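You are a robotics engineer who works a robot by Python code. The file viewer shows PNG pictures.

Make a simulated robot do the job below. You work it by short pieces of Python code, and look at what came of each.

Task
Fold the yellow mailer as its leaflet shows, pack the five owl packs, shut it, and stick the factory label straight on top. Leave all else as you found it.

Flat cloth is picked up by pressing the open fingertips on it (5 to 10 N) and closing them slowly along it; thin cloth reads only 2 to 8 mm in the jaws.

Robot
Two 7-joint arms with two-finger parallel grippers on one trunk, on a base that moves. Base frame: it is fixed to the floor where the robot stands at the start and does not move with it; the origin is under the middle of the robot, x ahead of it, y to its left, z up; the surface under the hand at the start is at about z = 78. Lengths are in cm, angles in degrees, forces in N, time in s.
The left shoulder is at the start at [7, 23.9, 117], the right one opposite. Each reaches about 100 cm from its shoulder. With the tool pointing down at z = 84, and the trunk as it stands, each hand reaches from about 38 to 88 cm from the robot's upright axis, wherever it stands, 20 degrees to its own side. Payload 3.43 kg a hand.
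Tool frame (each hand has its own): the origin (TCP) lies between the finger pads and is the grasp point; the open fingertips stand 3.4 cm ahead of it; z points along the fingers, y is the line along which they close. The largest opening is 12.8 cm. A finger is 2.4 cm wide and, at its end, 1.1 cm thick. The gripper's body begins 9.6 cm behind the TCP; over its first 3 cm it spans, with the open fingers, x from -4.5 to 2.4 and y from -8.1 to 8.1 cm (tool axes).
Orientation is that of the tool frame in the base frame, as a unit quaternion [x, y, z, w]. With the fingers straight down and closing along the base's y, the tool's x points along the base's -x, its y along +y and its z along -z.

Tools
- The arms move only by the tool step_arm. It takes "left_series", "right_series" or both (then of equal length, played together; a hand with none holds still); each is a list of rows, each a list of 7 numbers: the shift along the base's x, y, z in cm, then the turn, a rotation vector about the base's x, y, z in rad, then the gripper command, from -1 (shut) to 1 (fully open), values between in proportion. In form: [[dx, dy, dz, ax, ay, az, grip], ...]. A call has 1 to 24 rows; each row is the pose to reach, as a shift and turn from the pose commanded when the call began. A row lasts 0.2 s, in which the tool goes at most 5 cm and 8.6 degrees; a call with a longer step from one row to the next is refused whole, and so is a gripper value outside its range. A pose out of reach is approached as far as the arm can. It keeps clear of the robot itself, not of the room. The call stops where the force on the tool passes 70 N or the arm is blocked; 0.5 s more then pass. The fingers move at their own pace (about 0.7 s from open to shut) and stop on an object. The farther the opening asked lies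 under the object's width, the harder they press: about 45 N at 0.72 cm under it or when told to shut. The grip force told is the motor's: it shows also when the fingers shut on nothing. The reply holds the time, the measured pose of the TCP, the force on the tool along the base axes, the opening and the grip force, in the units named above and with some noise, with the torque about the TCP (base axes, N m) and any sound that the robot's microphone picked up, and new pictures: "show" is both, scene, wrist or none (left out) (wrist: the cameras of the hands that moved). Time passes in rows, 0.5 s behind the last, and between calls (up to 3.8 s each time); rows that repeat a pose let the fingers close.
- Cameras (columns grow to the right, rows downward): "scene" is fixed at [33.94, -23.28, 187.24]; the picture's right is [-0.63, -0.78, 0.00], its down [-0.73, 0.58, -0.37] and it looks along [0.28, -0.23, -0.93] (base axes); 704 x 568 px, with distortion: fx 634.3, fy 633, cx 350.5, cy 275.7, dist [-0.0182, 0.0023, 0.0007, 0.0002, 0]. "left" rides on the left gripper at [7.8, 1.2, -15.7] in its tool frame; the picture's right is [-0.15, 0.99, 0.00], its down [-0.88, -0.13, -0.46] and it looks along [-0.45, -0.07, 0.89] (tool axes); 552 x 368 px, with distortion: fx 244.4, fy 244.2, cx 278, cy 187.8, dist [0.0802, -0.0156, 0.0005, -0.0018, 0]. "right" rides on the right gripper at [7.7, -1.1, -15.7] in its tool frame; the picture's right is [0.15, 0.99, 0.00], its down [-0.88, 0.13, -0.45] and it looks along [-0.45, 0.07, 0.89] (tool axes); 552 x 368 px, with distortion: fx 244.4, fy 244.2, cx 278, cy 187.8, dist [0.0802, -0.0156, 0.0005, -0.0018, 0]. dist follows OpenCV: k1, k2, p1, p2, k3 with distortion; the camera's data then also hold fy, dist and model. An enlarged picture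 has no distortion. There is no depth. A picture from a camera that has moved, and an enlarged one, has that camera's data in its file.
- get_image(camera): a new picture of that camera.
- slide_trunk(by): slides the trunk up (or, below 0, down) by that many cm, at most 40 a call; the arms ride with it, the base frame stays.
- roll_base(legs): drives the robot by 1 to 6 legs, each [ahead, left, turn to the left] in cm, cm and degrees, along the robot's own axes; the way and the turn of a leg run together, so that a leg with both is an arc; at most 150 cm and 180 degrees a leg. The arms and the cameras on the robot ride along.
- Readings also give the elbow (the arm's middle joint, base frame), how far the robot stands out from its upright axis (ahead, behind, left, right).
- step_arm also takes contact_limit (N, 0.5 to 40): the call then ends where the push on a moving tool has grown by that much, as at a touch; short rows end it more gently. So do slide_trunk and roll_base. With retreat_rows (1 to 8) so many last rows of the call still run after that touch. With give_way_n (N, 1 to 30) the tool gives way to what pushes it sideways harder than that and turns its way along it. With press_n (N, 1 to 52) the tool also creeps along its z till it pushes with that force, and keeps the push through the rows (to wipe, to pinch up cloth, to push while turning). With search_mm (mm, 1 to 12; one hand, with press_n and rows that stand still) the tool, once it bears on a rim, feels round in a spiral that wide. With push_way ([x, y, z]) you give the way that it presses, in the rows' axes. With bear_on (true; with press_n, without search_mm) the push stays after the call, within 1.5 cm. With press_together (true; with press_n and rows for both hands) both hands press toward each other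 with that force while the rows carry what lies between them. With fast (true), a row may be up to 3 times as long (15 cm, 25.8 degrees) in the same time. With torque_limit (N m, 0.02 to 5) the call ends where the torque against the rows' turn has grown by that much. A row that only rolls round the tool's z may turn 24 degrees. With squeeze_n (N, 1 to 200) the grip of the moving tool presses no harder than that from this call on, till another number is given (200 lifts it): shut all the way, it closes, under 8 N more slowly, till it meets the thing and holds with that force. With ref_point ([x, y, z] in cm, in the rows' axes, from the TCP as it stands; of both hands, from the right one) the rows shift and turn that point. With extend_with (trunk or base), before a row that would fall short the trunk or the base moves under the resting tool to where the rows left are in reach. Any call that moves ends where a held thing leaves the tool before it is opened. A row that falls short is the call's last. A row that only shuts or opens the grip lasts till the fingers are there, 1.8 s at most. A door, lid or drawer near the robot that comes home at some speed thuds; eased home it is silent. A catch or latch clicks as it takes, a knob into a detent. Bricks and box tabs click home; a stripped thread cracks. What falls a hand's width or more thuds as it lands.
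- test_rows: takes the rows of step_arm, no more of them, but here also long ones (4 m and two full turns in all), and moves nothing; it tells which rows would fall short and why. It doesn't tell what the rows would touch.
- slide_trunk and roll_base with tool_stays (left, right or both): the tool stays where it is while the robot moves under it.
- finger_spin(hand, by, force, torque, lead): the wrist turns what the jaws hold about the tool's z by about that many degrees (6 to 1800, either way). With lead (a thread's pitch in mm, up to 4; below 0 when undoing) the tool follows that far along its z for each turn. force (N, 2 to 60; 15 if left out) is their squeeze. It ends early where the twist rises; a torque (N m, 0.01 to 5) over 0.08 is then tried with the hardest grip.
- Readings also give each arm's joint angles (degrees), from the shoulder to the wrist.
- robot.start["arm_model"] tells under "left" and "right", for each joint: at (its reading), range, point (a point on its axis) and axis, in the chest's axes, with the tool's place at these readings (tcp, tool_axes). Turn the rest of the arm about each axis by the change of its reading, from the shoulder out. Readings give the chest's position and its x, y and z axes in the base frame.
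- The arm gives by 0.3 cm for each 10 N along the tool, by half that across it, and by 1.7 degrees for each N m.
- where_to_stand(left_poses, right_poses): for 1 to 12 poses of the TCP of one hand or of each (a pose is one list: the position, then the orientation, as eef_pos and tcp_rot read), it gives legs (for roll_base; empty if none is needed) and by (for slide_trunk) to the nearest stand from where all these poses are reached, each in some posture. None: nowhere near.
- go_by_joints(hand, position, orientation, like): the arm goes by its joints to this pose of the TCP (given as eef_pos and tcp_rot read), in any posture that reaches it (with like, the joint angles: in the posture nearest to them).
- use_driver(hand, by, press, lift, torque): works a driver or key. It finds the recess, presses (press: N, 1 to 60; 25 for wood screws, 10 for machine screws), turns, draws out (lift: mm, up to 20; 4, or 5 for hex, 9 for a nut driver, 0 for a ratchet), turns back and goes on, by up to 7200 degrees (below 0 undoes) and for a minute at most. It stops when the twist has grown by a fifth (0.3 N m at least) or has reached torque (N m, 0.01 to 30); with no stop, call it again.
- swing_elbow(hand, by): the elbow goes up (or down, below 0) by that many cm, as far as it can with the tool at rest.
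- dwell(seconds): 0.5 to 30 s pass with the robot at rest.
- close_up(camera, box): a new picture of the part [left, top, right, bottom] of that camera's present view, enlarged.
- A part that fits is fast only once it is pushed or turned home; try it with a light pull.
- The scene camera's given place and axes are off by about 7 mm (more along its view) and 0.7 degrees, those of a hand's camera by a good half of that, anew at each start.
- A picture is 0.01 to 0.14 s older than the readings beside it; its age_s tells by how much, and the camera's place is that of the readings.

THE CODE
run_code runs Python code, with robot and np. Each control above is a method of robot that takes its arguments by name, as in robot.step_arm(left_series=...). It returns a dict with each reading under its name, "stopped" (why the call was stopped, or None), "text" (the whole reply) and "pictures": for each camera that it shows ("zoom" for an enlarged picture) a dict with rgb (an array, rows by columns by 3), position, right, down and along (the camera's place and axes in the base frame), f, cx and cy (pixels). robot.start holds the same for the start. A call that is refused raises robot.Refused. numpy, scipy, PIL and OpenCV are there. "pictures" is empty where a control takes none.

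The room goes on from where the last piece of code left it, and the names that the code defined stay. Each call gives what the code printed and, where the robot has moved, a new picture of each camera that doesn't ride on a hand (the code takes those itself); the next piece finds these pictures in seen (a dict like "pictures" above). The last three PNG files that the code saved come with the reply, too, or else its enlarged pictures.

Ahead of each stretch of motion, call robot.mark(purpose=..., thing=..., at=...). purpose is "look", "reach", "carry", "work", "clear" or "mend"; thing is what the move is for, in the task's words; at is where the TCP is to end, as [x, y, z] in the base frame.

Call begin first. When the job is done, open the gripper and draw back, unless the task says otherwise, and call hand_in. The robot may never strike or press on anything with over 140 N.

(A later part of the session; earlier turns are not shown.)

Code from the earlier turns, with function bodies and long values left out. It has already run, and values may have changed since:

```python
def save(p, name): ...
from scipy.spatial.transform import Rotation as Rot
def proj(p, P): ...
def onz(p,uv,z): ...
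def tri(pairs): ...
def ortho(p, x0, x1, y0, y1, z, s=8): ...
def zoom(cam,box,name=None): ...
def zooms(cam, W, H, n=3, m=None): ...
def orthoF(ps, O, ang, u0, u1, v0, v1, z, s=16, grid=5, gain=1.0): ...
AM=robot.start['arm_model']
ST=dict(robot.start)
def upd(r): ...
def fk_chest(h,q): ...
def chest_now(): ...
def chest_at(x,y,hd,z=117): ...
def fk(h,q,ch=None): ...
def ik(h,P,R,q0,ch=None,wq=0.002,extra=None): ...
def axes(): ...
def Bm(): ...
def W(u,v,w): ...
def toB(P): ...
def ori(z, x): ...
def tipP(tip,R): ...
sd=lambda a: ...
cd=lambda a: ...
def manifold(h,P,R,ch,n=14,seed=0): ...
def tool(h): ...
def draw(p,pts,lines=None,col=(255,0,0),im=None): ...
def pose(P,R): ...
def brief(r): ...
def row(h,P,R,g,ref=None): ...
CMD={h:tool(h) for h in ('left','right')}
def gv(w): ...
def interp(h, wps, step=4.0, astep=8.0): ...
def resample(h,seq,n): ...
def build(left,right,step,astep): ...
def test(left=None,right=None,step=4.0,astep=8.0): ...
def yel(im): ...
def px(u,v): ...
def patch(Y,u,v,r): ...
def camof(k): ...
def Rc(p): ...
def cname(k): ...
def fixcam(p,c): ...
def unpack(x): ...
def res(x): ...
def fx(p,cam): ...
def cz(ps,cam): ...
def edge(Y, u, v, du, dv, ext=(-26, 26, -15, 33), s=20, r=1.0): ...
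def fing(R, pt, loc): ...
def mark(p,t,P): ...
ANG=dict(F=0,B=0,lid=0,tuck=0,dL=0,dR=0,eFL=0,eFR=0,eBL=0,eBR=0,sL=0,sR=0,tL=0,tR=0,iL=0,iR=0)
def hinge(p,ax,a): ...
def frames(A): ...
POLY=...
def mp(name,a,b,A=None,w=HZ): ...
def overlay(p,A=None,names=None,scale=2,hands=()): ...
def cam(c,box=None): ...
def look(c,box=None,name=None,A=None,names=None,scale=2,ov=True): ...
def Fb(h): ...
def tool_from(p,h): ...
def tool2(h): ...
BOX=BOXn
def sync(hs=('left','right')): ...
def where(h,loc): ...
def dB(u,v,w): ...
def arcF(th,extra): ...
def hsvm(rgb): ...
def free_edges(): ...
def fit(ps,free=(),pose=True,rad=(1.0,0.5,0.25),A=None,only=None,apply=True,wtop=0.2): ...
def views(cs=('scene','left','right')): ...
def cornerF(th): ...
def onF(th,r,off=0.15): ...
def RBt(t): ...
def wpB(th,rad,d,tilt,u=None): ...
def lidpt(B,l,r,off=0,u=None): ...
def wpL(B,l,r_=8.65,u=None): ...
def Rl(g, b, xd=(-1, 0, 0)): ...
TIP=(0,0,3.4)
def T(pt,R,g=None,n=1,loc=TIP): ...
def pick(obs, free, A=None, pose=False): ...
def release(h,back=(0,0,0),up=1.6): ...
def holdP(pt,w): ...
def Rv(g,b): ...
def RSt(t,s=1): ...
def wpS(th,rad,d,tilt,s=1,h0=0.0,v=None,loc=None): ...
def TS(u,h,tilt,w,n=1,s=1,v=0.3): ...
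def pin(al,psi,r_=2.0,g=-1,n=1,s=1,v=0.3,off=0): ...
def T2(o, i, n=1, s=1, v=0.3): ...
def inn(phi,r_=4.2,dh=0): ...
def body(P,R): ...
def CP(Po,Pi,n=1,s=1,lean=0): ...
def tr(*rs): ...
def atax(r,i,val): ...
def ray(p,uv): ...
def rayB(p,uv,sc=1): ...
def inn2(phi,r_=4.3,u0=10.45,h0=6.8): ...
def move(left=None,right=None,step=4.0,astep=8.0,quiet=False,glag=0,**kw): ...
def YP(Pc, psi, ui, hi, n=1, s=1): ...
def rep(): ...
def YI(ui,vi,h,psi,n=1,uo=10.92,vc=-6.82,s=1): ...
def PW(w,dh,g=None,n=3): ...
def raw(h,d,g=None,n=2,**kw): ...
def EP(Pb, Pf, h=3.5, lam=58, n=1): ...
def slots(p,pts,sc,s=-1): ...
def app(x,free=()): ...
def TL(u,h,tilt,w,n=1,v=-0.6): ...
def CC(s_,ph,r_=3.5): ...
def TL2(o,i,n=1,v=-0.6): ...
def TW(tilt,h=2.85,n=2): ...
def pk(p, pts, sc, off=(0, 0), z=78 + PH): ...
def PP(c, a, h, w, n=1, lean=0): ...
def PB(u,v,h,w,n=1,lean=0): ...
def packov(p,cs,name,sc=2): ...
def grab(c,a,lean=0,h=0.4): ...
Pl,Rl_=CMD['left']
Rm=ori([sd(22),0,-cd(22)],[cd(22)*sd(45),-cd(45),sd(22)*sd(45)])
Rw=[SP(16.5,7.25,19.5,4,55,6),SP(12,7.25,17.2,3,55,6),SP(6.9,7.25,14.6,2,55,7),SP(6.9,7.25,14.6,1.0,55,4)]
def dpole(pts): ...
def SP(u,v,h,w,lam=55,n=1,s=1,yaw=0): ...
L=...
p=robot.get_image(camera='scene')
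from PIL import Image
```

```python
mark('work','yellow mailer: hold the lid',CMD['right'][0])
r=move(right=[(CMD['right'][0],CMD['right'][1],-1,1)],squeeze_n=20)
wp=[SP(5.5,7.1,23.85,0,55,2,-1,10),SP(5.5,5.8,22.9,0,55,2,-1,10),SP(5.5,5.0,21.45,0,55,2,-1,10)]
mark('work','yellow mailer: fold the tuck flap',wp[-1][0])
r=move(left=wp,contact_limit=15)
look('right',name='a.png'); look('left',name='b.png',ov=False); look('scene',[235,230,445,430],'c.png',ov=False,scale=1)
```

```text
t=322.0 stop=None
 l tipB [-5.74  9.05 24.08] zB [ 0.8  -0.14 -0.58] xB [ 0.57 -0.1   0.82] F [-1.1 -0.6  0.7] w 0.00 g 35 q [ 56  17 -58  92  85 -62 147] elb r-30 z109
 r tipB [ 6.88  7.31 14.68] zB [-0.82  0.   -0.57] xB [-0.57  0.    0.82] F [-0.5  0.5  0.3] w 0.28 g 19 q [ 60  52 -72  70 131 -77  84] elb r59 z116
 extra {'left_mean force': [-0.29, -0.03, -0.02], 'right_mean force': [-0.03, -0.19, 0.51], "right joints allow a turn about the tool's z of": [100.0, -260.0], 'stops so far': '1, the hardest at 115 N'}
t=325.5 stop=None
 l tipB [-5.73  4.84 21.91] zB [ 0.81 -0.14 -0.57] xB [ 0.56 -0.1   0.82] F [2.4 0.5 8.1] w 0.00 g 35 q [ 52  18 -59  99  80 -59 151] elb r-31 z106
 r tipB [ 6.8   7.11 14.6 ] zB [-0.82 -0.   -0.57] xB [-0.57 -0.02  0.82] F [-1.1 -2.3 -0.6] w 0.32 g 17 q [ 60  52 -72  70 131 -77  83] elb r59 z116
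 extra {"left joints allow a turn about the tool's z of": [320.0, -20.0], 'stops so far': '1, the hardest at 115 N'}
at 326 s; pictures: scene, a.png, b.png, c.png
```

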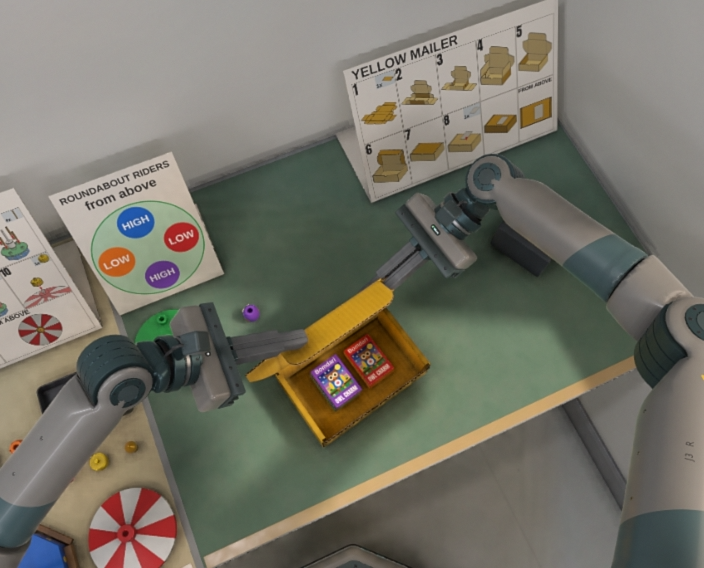

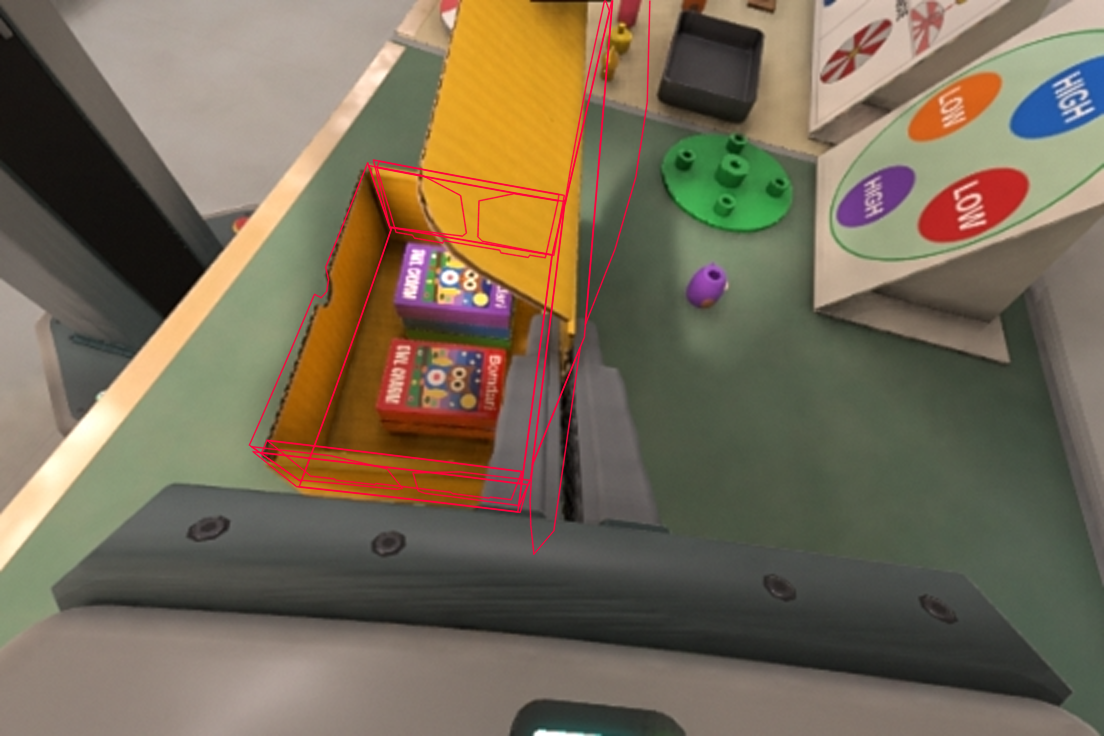

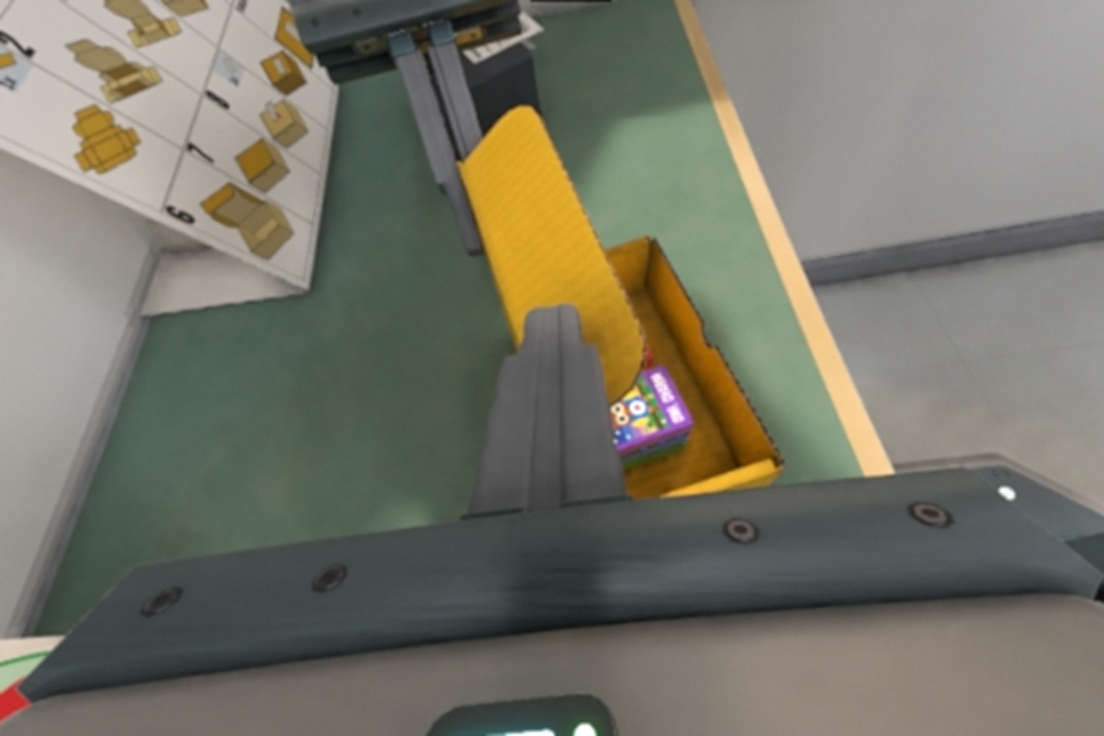

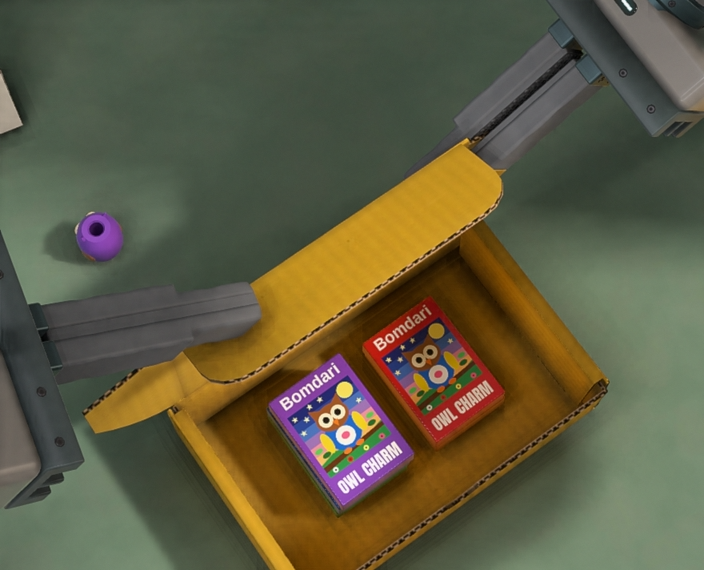

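```python
q=np.array(ST['left_joint angles']); print(ST['left_elbow'], dpole(fk('left',q)[2]))
print(POLY['tuck'],POLY['lid'],POLY['dL'],POLY['F'])
A=dict(ANG); A['tuck']=70
ps=look('scene',[235,250,445,450],'b.png',A=A,scale=2)
pr=look('right',None,'a.png',A=A); pl=look('left',None,'c.png',A=A)
```

```text
[55.05, 18.3, 106.06] 10.642877958030462
[(-9.27, 25.9), (-9.27, 29.3), (-8.6, 30.9), (-7, 31.6), (7, 31.6), (8.6, 30.9), (9.27, 29.3), (9.27, 25.9)] [(-9.75, 12.95), (-9.75, 25.9), (9.75, 25.9), (9.75, 12.95)] [(-9.75, 13.25), (-10.7, 13.45), (-12, 14.3), (-13.5, 16.1), (-15.07, 18.7), (-15.07, 23.35), (-9.75, 25.3)] [(-10.53, -6.65), (-10.53, -12.97), (-1.05, -12.97), (-0.7, -12.2), (0, -11.92), (0.7, -12.2), (1.05, -12.97), (10.53, -12.97), (10.53, -6.65)]
at 326 s; pictures: b.png, a.png, c.png
```

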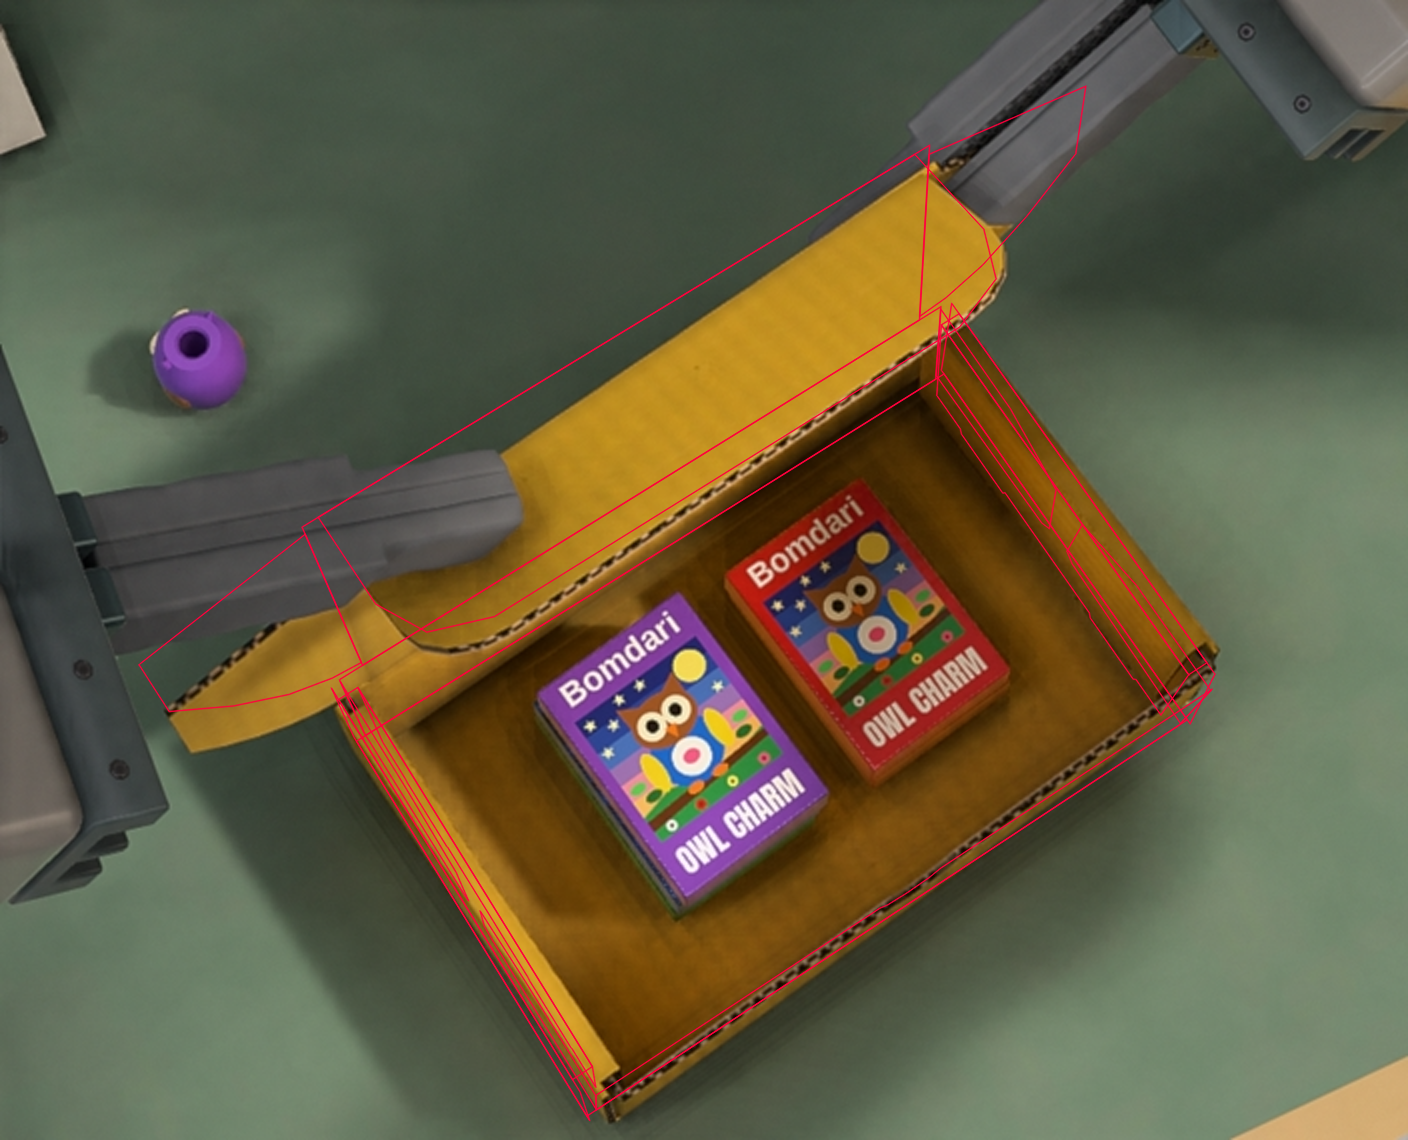

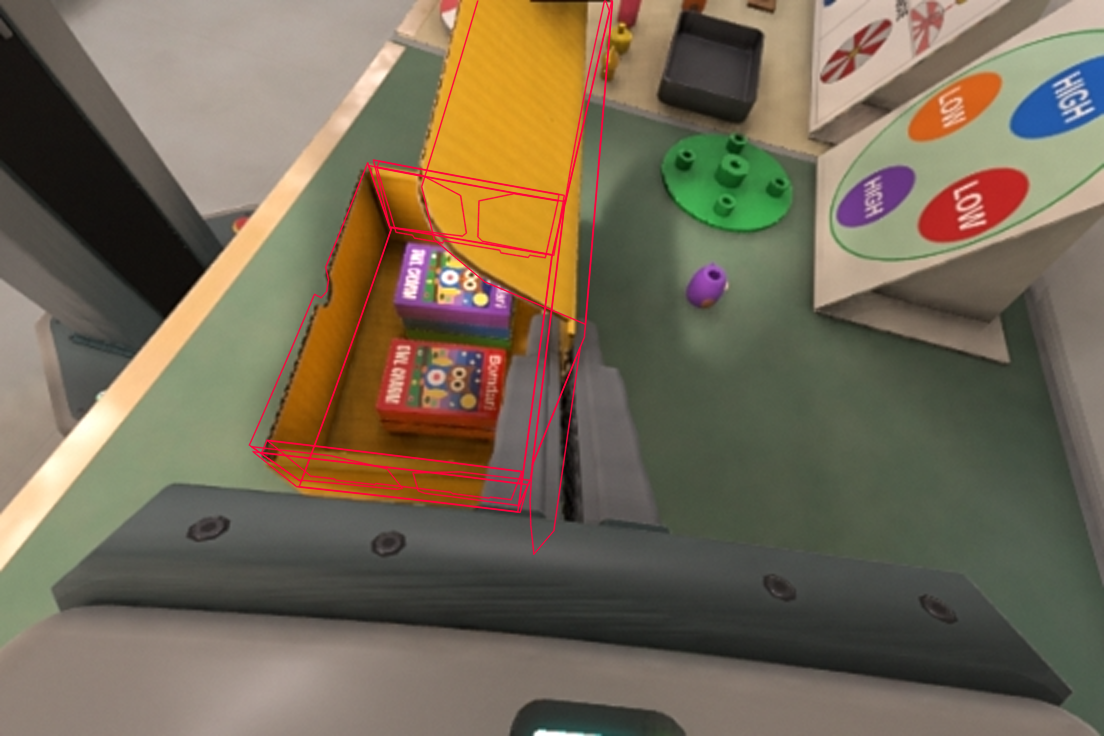

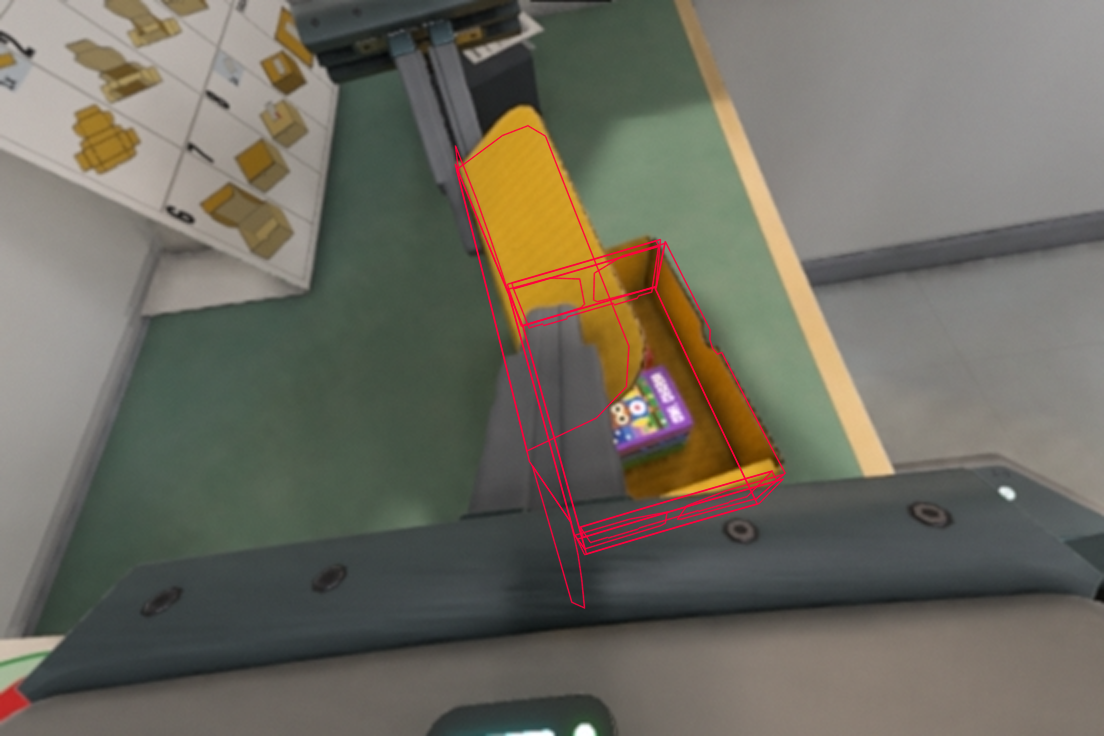

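```python
q=np.array(ST['left_joint angles'],float)
for nm,p in [('now',CMD['left']),('tuck end',SP(5.5,3.7,19.6,0,55,2,-1,10)),('behind dust',SP(14.7,8.9,14.2,0,55,1,-1)),('clamp',SP(5.9,7.1,14.2,0,55,1,-1))]:
    for ez in (106,110,114):
        try:
            out=ik('left',p[0],p[1],q,extra=lambda pts,ez=ez:[(pts[3][2]-ez)])
            qq=out[0] if isinstance(out,tuple) else out
            print(nm,ez,np.round(qq),fk('left',qq)[2][3].round(1),round(dpole(fk('left',qq)[2]),1), out[1:] if isinstance(out,tuple) else '')
        except Exception as e: print(e); break
```

```text
invalid index to scalar variable.
invalid index to scalar variable.
invalid index to scalar variable.
invalid index to scalar variable.
at 326 s; pictures: none, as the robot has not moved
```

```python
print(AM['left']['range'], ST['left_elbow'], fk('left',q)[2].round(1))
for nm,p in [('now',CMD['left']),('tuck end',SP(5.5,3.7,19.6,0,55,2,-1,10)),('behind dust',SP(14.7,8.9,14.2,0,55,1,-1)),('mid',SP(10,6.,14.2,0,55,1,-1)),('clamp',SP(5.9,7.1,14.2,0,55,1,-1))]:
    for ez in (106,110,114,118):
        qq,e1,e2,pts=ik('left',p[0],p[1],q,extra=lambda q_,pts,ez=ez:[(pts[3][2]-ez)])
        print(nm,ez,np.round(qq),pts[3].round(1),round(dpole(pts),1),round(e1,2),round(e2,2))
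```

```text
[[-66.0, 170.0], [-23.0, 147.0], [-147.0, 147.0], [2.0, 144.0], [-164.0, 164.0], [-115.0, 115.0], [-172.0, 172.0]] [55.05, 18.3, 106.06] [[ 17.7   9.6 130. ]
 [ 19.7  17.  130. ]
 [ 30.1  18.4 122.6]
 [ 55.2  18.6 105.9]
 [ 59.7   8.4 107.8]
 [ 63.5 -12.8 115.4]
 [ 62.2 -17.2 112.3]]
now 106 [ 53.  18. -59.  97.  80. -59. 150.] [ 55.3  17.9 106. ] 10.7 0.0 0.0
now 110 [ 59.  21. -70.  97.  86. -51. 151.] [ 57.6  19.3 110. ] 13.9 0.0 0.0
now 114 [ 66.  22. -79.  97.  91. -42. 152.] [ 59.4  19.9 114. ] 17.8 0.0 0.0
now 118 [ 73.  23. -89.  97.  97. -35. 151.] [ 60.8  20.  118. ] 21.7 0.0 0.0
tuck end 106 [ 53.  19. -63.  99.  80. -55. 151.] [ 55.3  18.8 106. ] 10.7 0.0 0.0
tuck end 110 [ 60.  21. -74.  99.  85. -47. 153.] [ 57.6  19.9 110. ] 14.0 0.0 0.0
tuck end 114 [ 66.  23. -83.  99.  90. -39. 153.] [ 59.4  20.2 114. ] 17.8 0.0 0.0
tuck end 118 [ 73.  23. -93.  99.  96. -31. 152.] [ 60.8  20.  118. ] 21.4 0.0 0.0
behind dust 106 [ 49.  31. -66. 100.  81. -46. 150.] [ 53.7  27.7 106. ] 10.6 0.0 0.0
behind dust 110 [ 57.  33. -77. 100.  85. -37. 151.] [ 55.9  28.4 110. ] 13.1 0.0 0.0
behind dust 114 [ 65.  34. -88. 100.  90. -29. 152.] [ 57.9  28.4 114. ] 15.7 0.0 0.0
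behind dust 118 [  72.   33. -100.  100.   96.  -21.  151.] [ 59.5  27.6 118. ] 18.1 0.0 0.0
mid 106 [ 51.  27. -71. 102.  73. -43. 160.] [ 54.5  24.6 106. ] 10.8 0.0 0.0
mid 110 [ 59.  28. -81. 102.  75. -35. 163.] [ 56.9  24.9 110. ] 13.4 0.0 0.0
mid 114 [ 66.  29. -92. 102.  77. -27. 167.] [ 58.8  24.6 114. ] 16.4 0.0 0.0
mid 118 [  73.   28. -102.  102.   78.  -19.  172.] [ 60.4  23.7 118. ] 19.3 0.0 0.0
clamp 106 [ 53.  21. -71.  96.  73. -43. 160.] [ 55.1  20.4 106. ] 10.7 0.0 0.0
clamp 110 [ 60.  23. -82.  96.  76. -35. 163.] [ 57.5  20.7 110. ] 13.7 0.0 0.0
clamp 114 [ 67.  23. -92.  96.  78. -27. 167.] [ 59.4  20.4 114. ] 17.2 0.0 0.0
clamp 118 [  74.   22. -102.   96.   80.  -19.  171.] [ 60.9  19.5 118. ] 20.6 0.0 0.0
at 326 s; pictures: none, as the robot has not moved
```

```python
wp=[SP(5.5,4.0,20.4,0,55,2,-1,10)]
mark('work','yellow mailer: fold the tuck flap',wp[-1][0])
r=upd(robot.swing_elbow(hand='left',by=7)); brief(r)
r=move(left=wp,contact_limit=12)
print(ST['left_elbow'])
A=dict(ANG); A['tuck']=90
ps=look('scene',[235,250,445,450],'b.png',A=A,scale=2,ov=False)
pr=look('right',None,'a.png',A=A); pl=look('left',None,'c.png',A=A)
```

```text
t=326.8 stop=None
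 l tipB [-5.7   4.88 21.75] zB [ 0.81 -0.14 -0.57] xB [ 0.56 -0.1   0.82] F [0.3 1.7 6.5] w 0.00 g 35 q [ 64  23 -76  99  88 -45 153] elb r-34 z113
 r tipB [ 6.84  7.13 14.59] zB [-0.82 -0.   -0.58] xB [-0.58 -0.02  0.82] F [-1.5 -1.4 -0.3] w 0.30 g 17 q [ 60  52 -72  70 131 -77  83] elb r59 z116
 extra {'stops so far': '1, the hardest at 115 N'}
t=327.9 stop=None
 l tipB [-5.69  4.08 20.97] zB [ 0.81 -0.14 -0.57] xB [ 0.56 -0.1   0.82] F [2.2 4.7 6.1] w 0.00 g 34 q [ 63  23 -76 100  86 -44 154] elb r-35 z112
 r tipB [ 6.9   7.1  14.65] zB [-0.82 -0.   -0.57] xB [-0.57 -0.01  0.82] F [-2.  -3.7 -0.5] w 0.37 g 20 q [ 59  52 -71  70 131 -77  83] elb r59 z116
 extra {"left joints allow a turn about the tool's z of": [320.0, -20.0], 'stops so far': '1, the hardest at 115 N'}
[58.46, 20.68, 111.99]
at 328 s; pictures: scene, b.png, a.png, c.png
```

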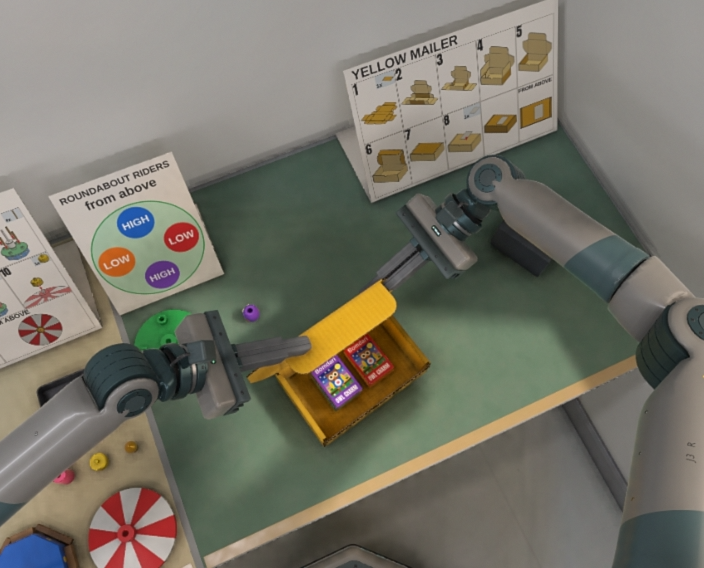

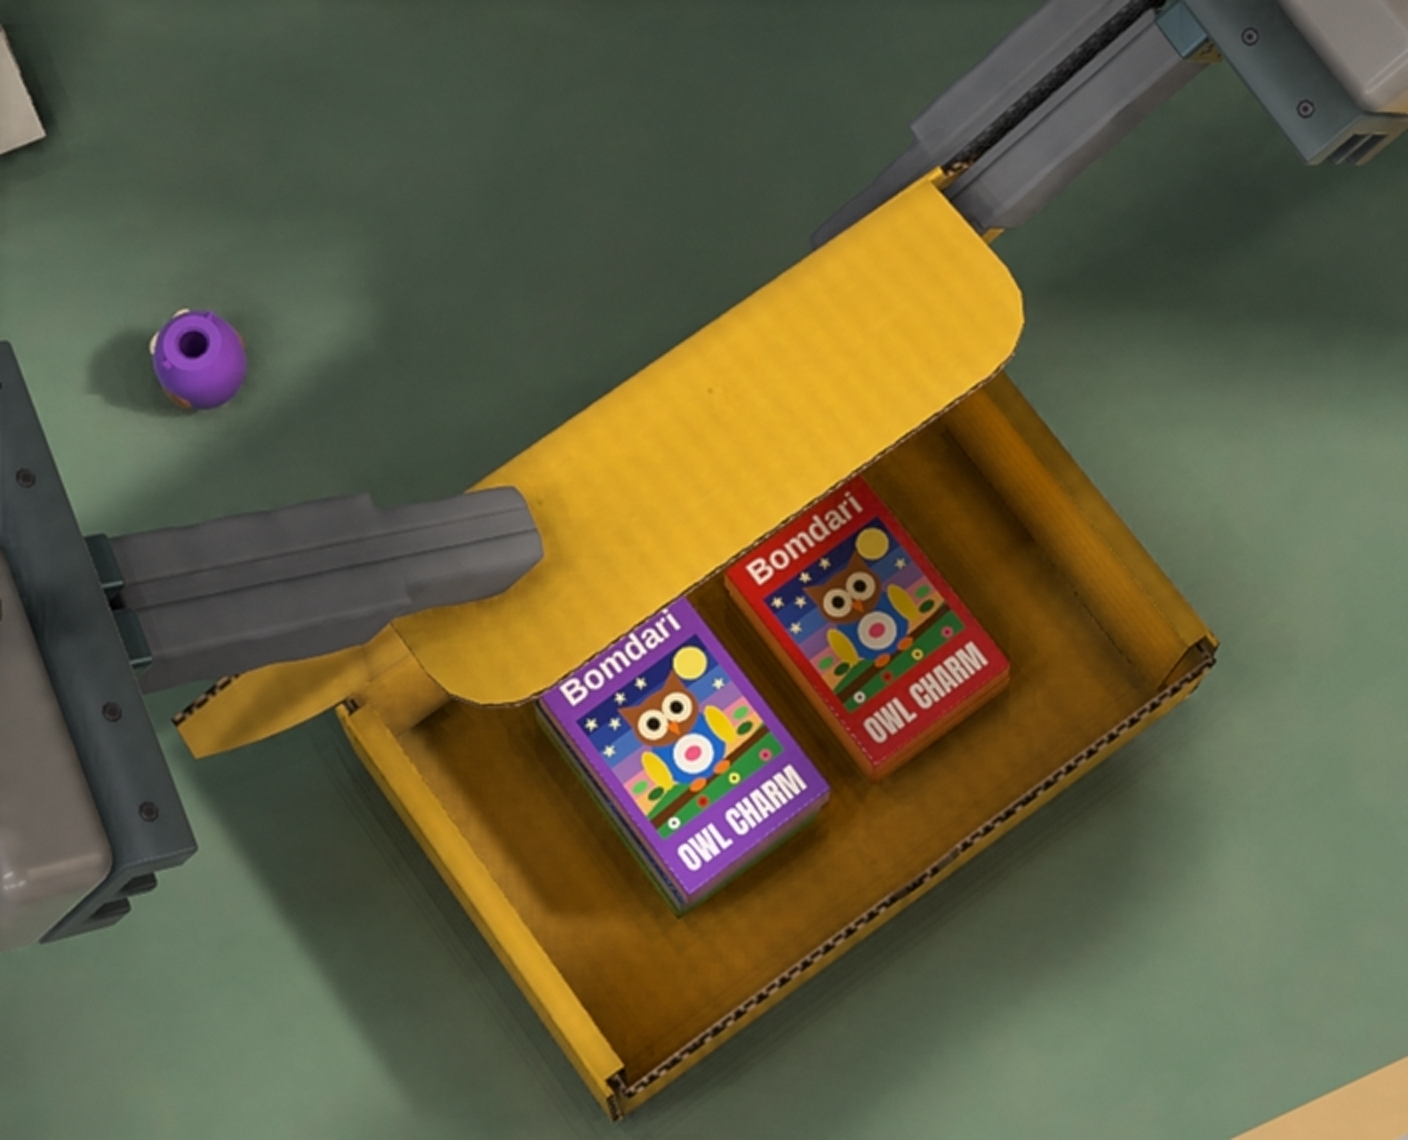

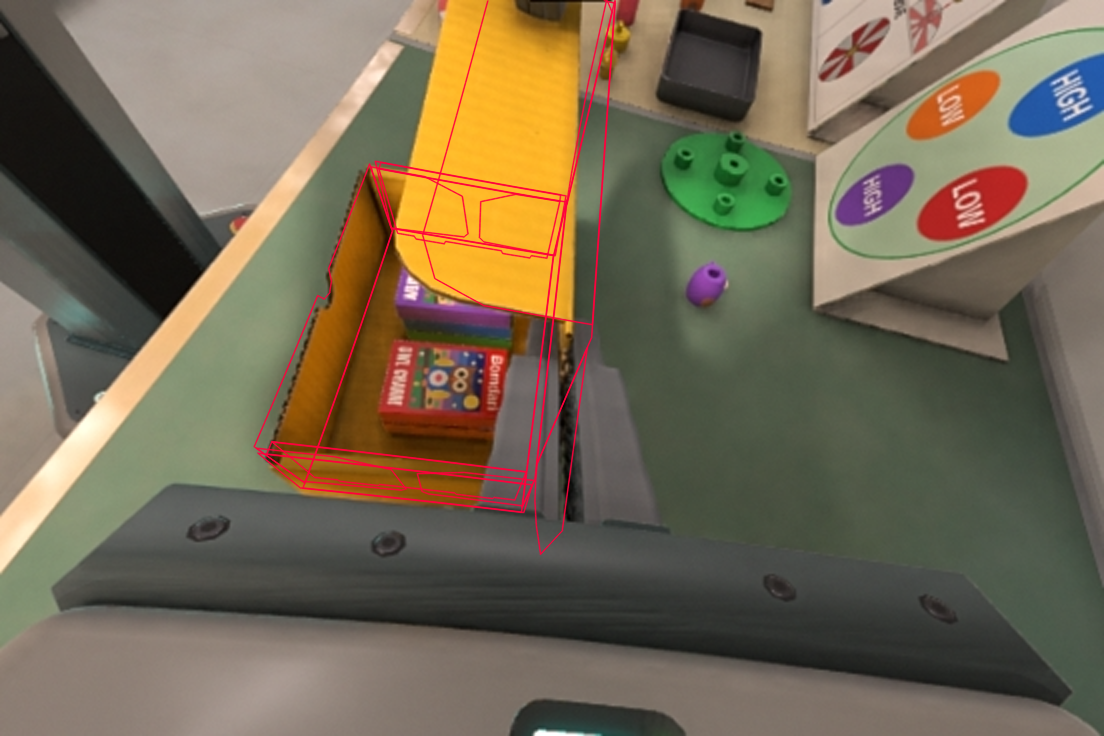

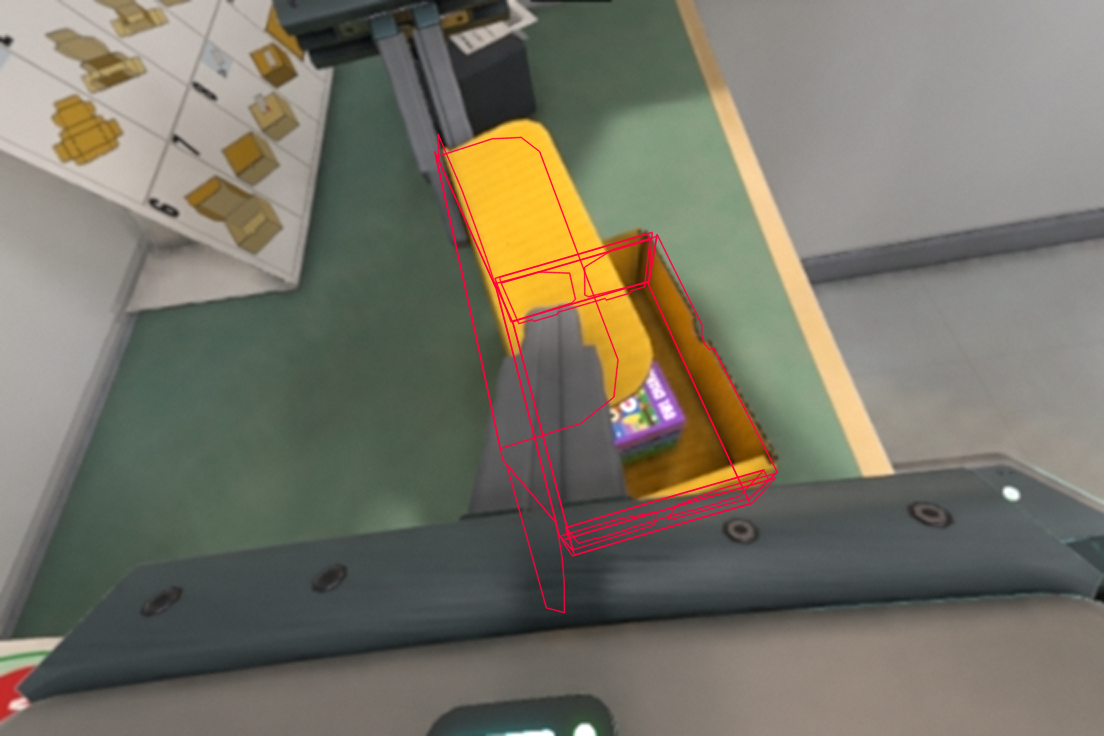

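```python
def rotu(P,R,piv,deg):
    Q=Rot.from_rotvec(Bm()[:,0]*np.radians(deg)).as_matrix(); c=W(*piv); return c+Q@(P-c),Q@R
P,R=CMD['left']; print(where('left',(-1.2,1.05,3.4)),where('left',(-1.2,-1.05,3.4)))
P2,R2=rotu(P,R,(-5.5,5.4,19.4),27); P2=P2+Bm()@np.array([0,0.2,0])
print([toB(P2+R2@np.array(l)).round(2) for l in [(-1.2,1.05,3.4),(-1.2,-1.05,3.4)]]); print(body(P2,R2).round(1))
wp=[(P2,R2,-1,4)]
q=np.array(ST['left_joint angles'],float); qq,e1,e2,pts=ik('left',P2,R2,q); print(qq.round(),pts[3].round(1),dpole(pts))
if test(left=wp):
    mark('work','yellow mailer: fold the tuck flap',P2)
    r=move(left=wp,contact_limit=10)
    print(ST['left_elbow'])
    A=dict(ANG); A['tuck']=100
    ps=look('scene',[235,250,445,450],'b.png',A=A,scale=2,ov=False)
    pr=look('right',None,'a.png',A=A,ov=False); pl=look('left',None,'c.png',A=A,ov=False)
```

```text
[-6.361  3.01  19.742] [-6.006  5.08  19.756]
[array([-6.36,  3.53, 18.36]), array([-6.  ,  5.37, 19.3 ])]
[[-17.1  11.3  27.7]
 [-19.5  10.9  29.4]
 [-19.9  -2.9  20.4]
 [-22.4  -3.3  22.2]
 [-13.2   8.2  32.4]
 [-15.6   7.8  34.1]
 [-16.   -6.1  25.2]
 [-18.5  -6.5  26.9]]
[ 57.  22. -75. 111.  50. -47. 160.] [ 56.5  20.8 108.2] 12.523767789714315
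test(4 rows): every row is in reach
t=329.5 stop=None
 l tipB [-5.87  3.83 20.05] zB [ 0.81  0.14 -0.58] xB [ 0.57 -0.46  0.68] F [1.7 3.4 6.7] w 0.00 g 35 q [ 56  23 -75 113  49 -48 162] elb r-34 z108
 r tipB [ 6.91  7.14 14.66] zB [-0.82 -0.   -0.57] xB [-0.57 -0.01  0.82] F [-1.4 -3.9  1.2] w 0.32 g 17 q [ 59  52 -72  70 131 -77  84] elb r59 z117
 extra {"left joints allow a turn about the tool's z of": [360.0, -50.0], 'stops so far': '1, the hardest at 115 N'}
[56.56, 20.86, 108.39]
at 329 s; pictures: scene, b.png, a.png, c.png
```

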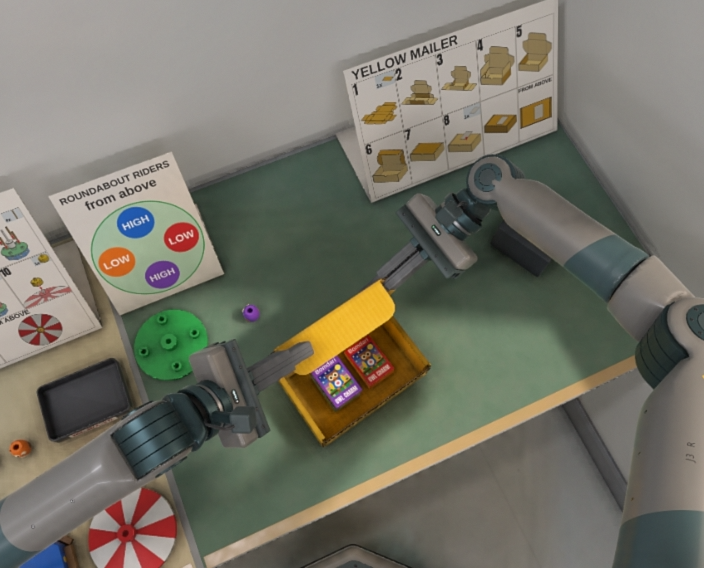

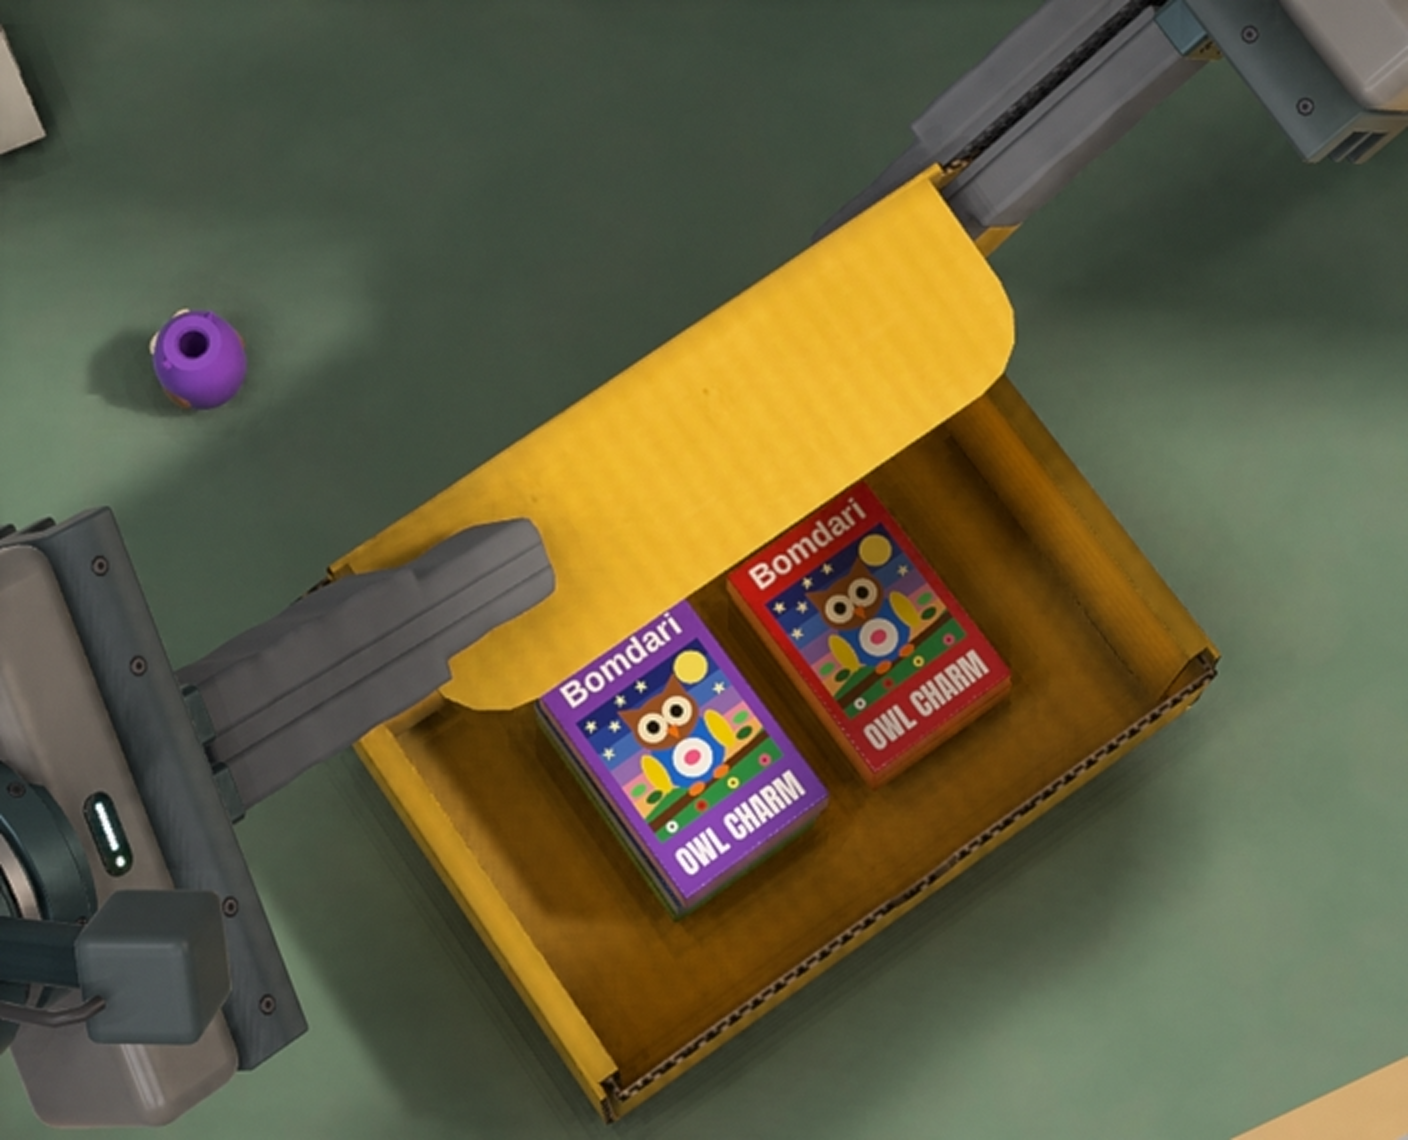

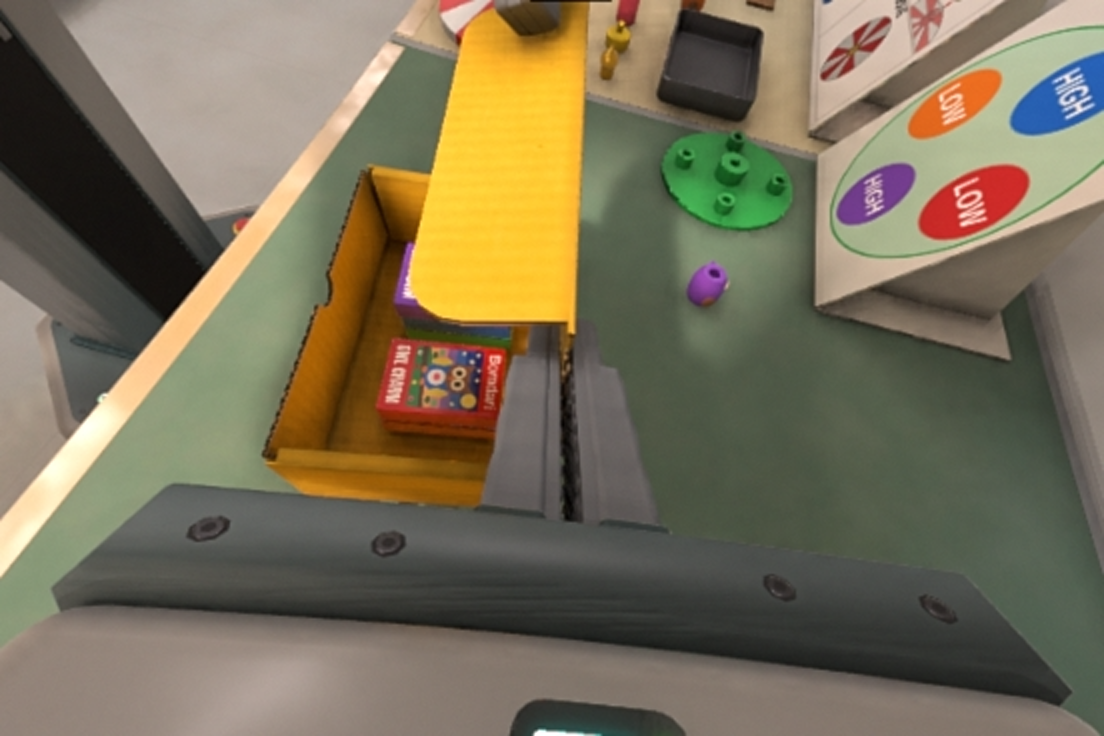

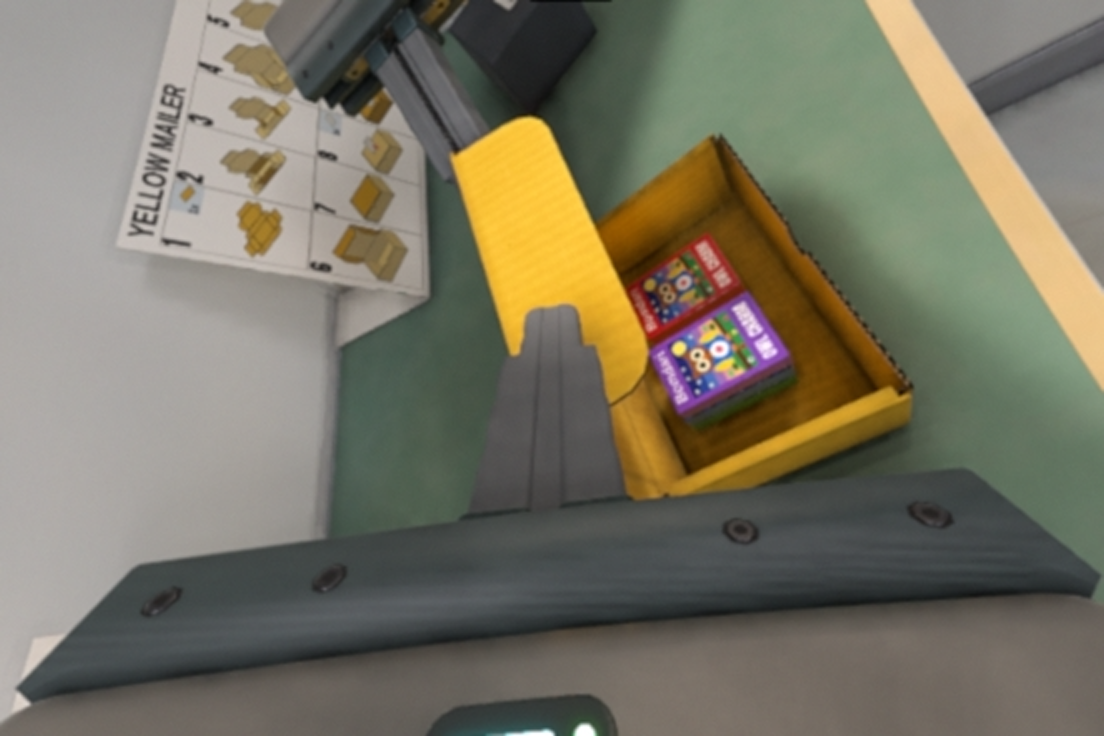

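```python
print('crease R',tr(rayB(ps,(930,182),2),rayB(pr,(566,320),2),rayB(pl,(457,155),2)))
print('tuck side',tr(rayB(ps,(1008,295),2),rayB(pr,(462,323),2),rayB(pl,(510,119),2)))
print('tuck tip R',tr(rayB(ps,(985,397),2),rayB(pr,(411,268),2),rayB(pl,(550,127),2)))
print('crease L',atax(rayB(ps,(330,570),2),2,19.35),'lid R',atax(rayB(ps,(938,165),2),2,19.35))
x=pick([(ps,'F',-10.53,-12.97,(612,1100)),(ps,'F',10.53,-12.97,(1213,670)),(pr,'F',10.53,-12.97,(264,456)),(pr,'F',-10.53,-12.97,(363,172)),(pl,'F',10.53,-12.97,(720,137)),(pl,'F',-10.53,-12.97,(912,388))],[],pose=True)
print(ST['left_elbow'])
```

```text
crease R (array([ 9.2 ,  6.64, 19.37]), [0.12, 0.08, 0.05])
tuck side (array([ 9.39,  3.16, 18.62]), [0.24, 0.3, 0.17])
tuck tip R (array([ 7.26,  1.18, 18.23]), [0.17, 0.14, 0.07])
crease L [-9.72  6.04 19.35] lid R [ 9.63  6.81 19.35]
pick [0.14 0.11 2.29] {} res 0.29
[56.56, 20.86, 108.39]
at 329 s; pictures: none, as the robot has not moved
```

```python
app(x)
wp=[SP(6.0,4.9,22.3,0,55,3,-1,0),SP(9.0,7.6,23.4,0,55,1,-1,0),SP(13.5,9.4,20.5,0,55,1,-1,0),SP(14.4,9.2,14.2,0,55,2,-1,0)]
q=np.array(ST['left_joint angles'],float)
for p in interp('left',wp,4.0,8.0):
    q,e1,e2,pts=ik('left',p[0],p[1],q); print(q.round(),pts[3].round(1),round(dpole(pts),1))
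print(body(*wp[-1][:2]).round(1)); test(left=wp)
```

```text
[ 57.  22. -73. 110.  54. -48. 164.] [ 56.4  20.8 108.5] 12.8
[ 56.  22. -72. 109.  58. -49. 168.] [ 56.4  20.8 108.5] 12.8
[ 56.  22. -70. 108.  62. -50. 172.] [ 56.4  20.7 108.5] 12.8
[ 51.  20. -61. 107.  64. -56. 172.] [ 54.5  19.7 105.4] 10.5
[ 51.  21. -60. 107.  67. -57. 170.] [ 54.8  20.9 106. ] 11.1
[ 52.  23. -59. 106.  70. -57. 167.] [ 55.1  22.1 106.6] 11.8
[ 51.  26. -58. 106.  72. -55. 164.] [ 54.5  24.2 106.3] 12.0
[ 49.  28. -58. 105.  75. -54. 160.] [ 53.8  26.2 106. ] 12.0
[ 47.  29. -58. 103.  74. -52. 156.] [ 52.7  26.7 104.7] 10.8
[ 44.  29. -59. 101.  75. -50. 153.] [ 51.6  27.1 103.5] 9.5
[[-27.6  17.3  18. ]
 [-30.1  17.3  19.7]
 [-27.6   1.1  18. ]
 [-30.1   1.1  19.7]
 [-23.7  17.3  23.6]
 [-26.1  17.3  25.3]
 [-23.7   1.1  23.6]
 [-26.1   1.1  25.3]]
test(10 rows): every row is in reach
at 329 s; pictures: scene
```

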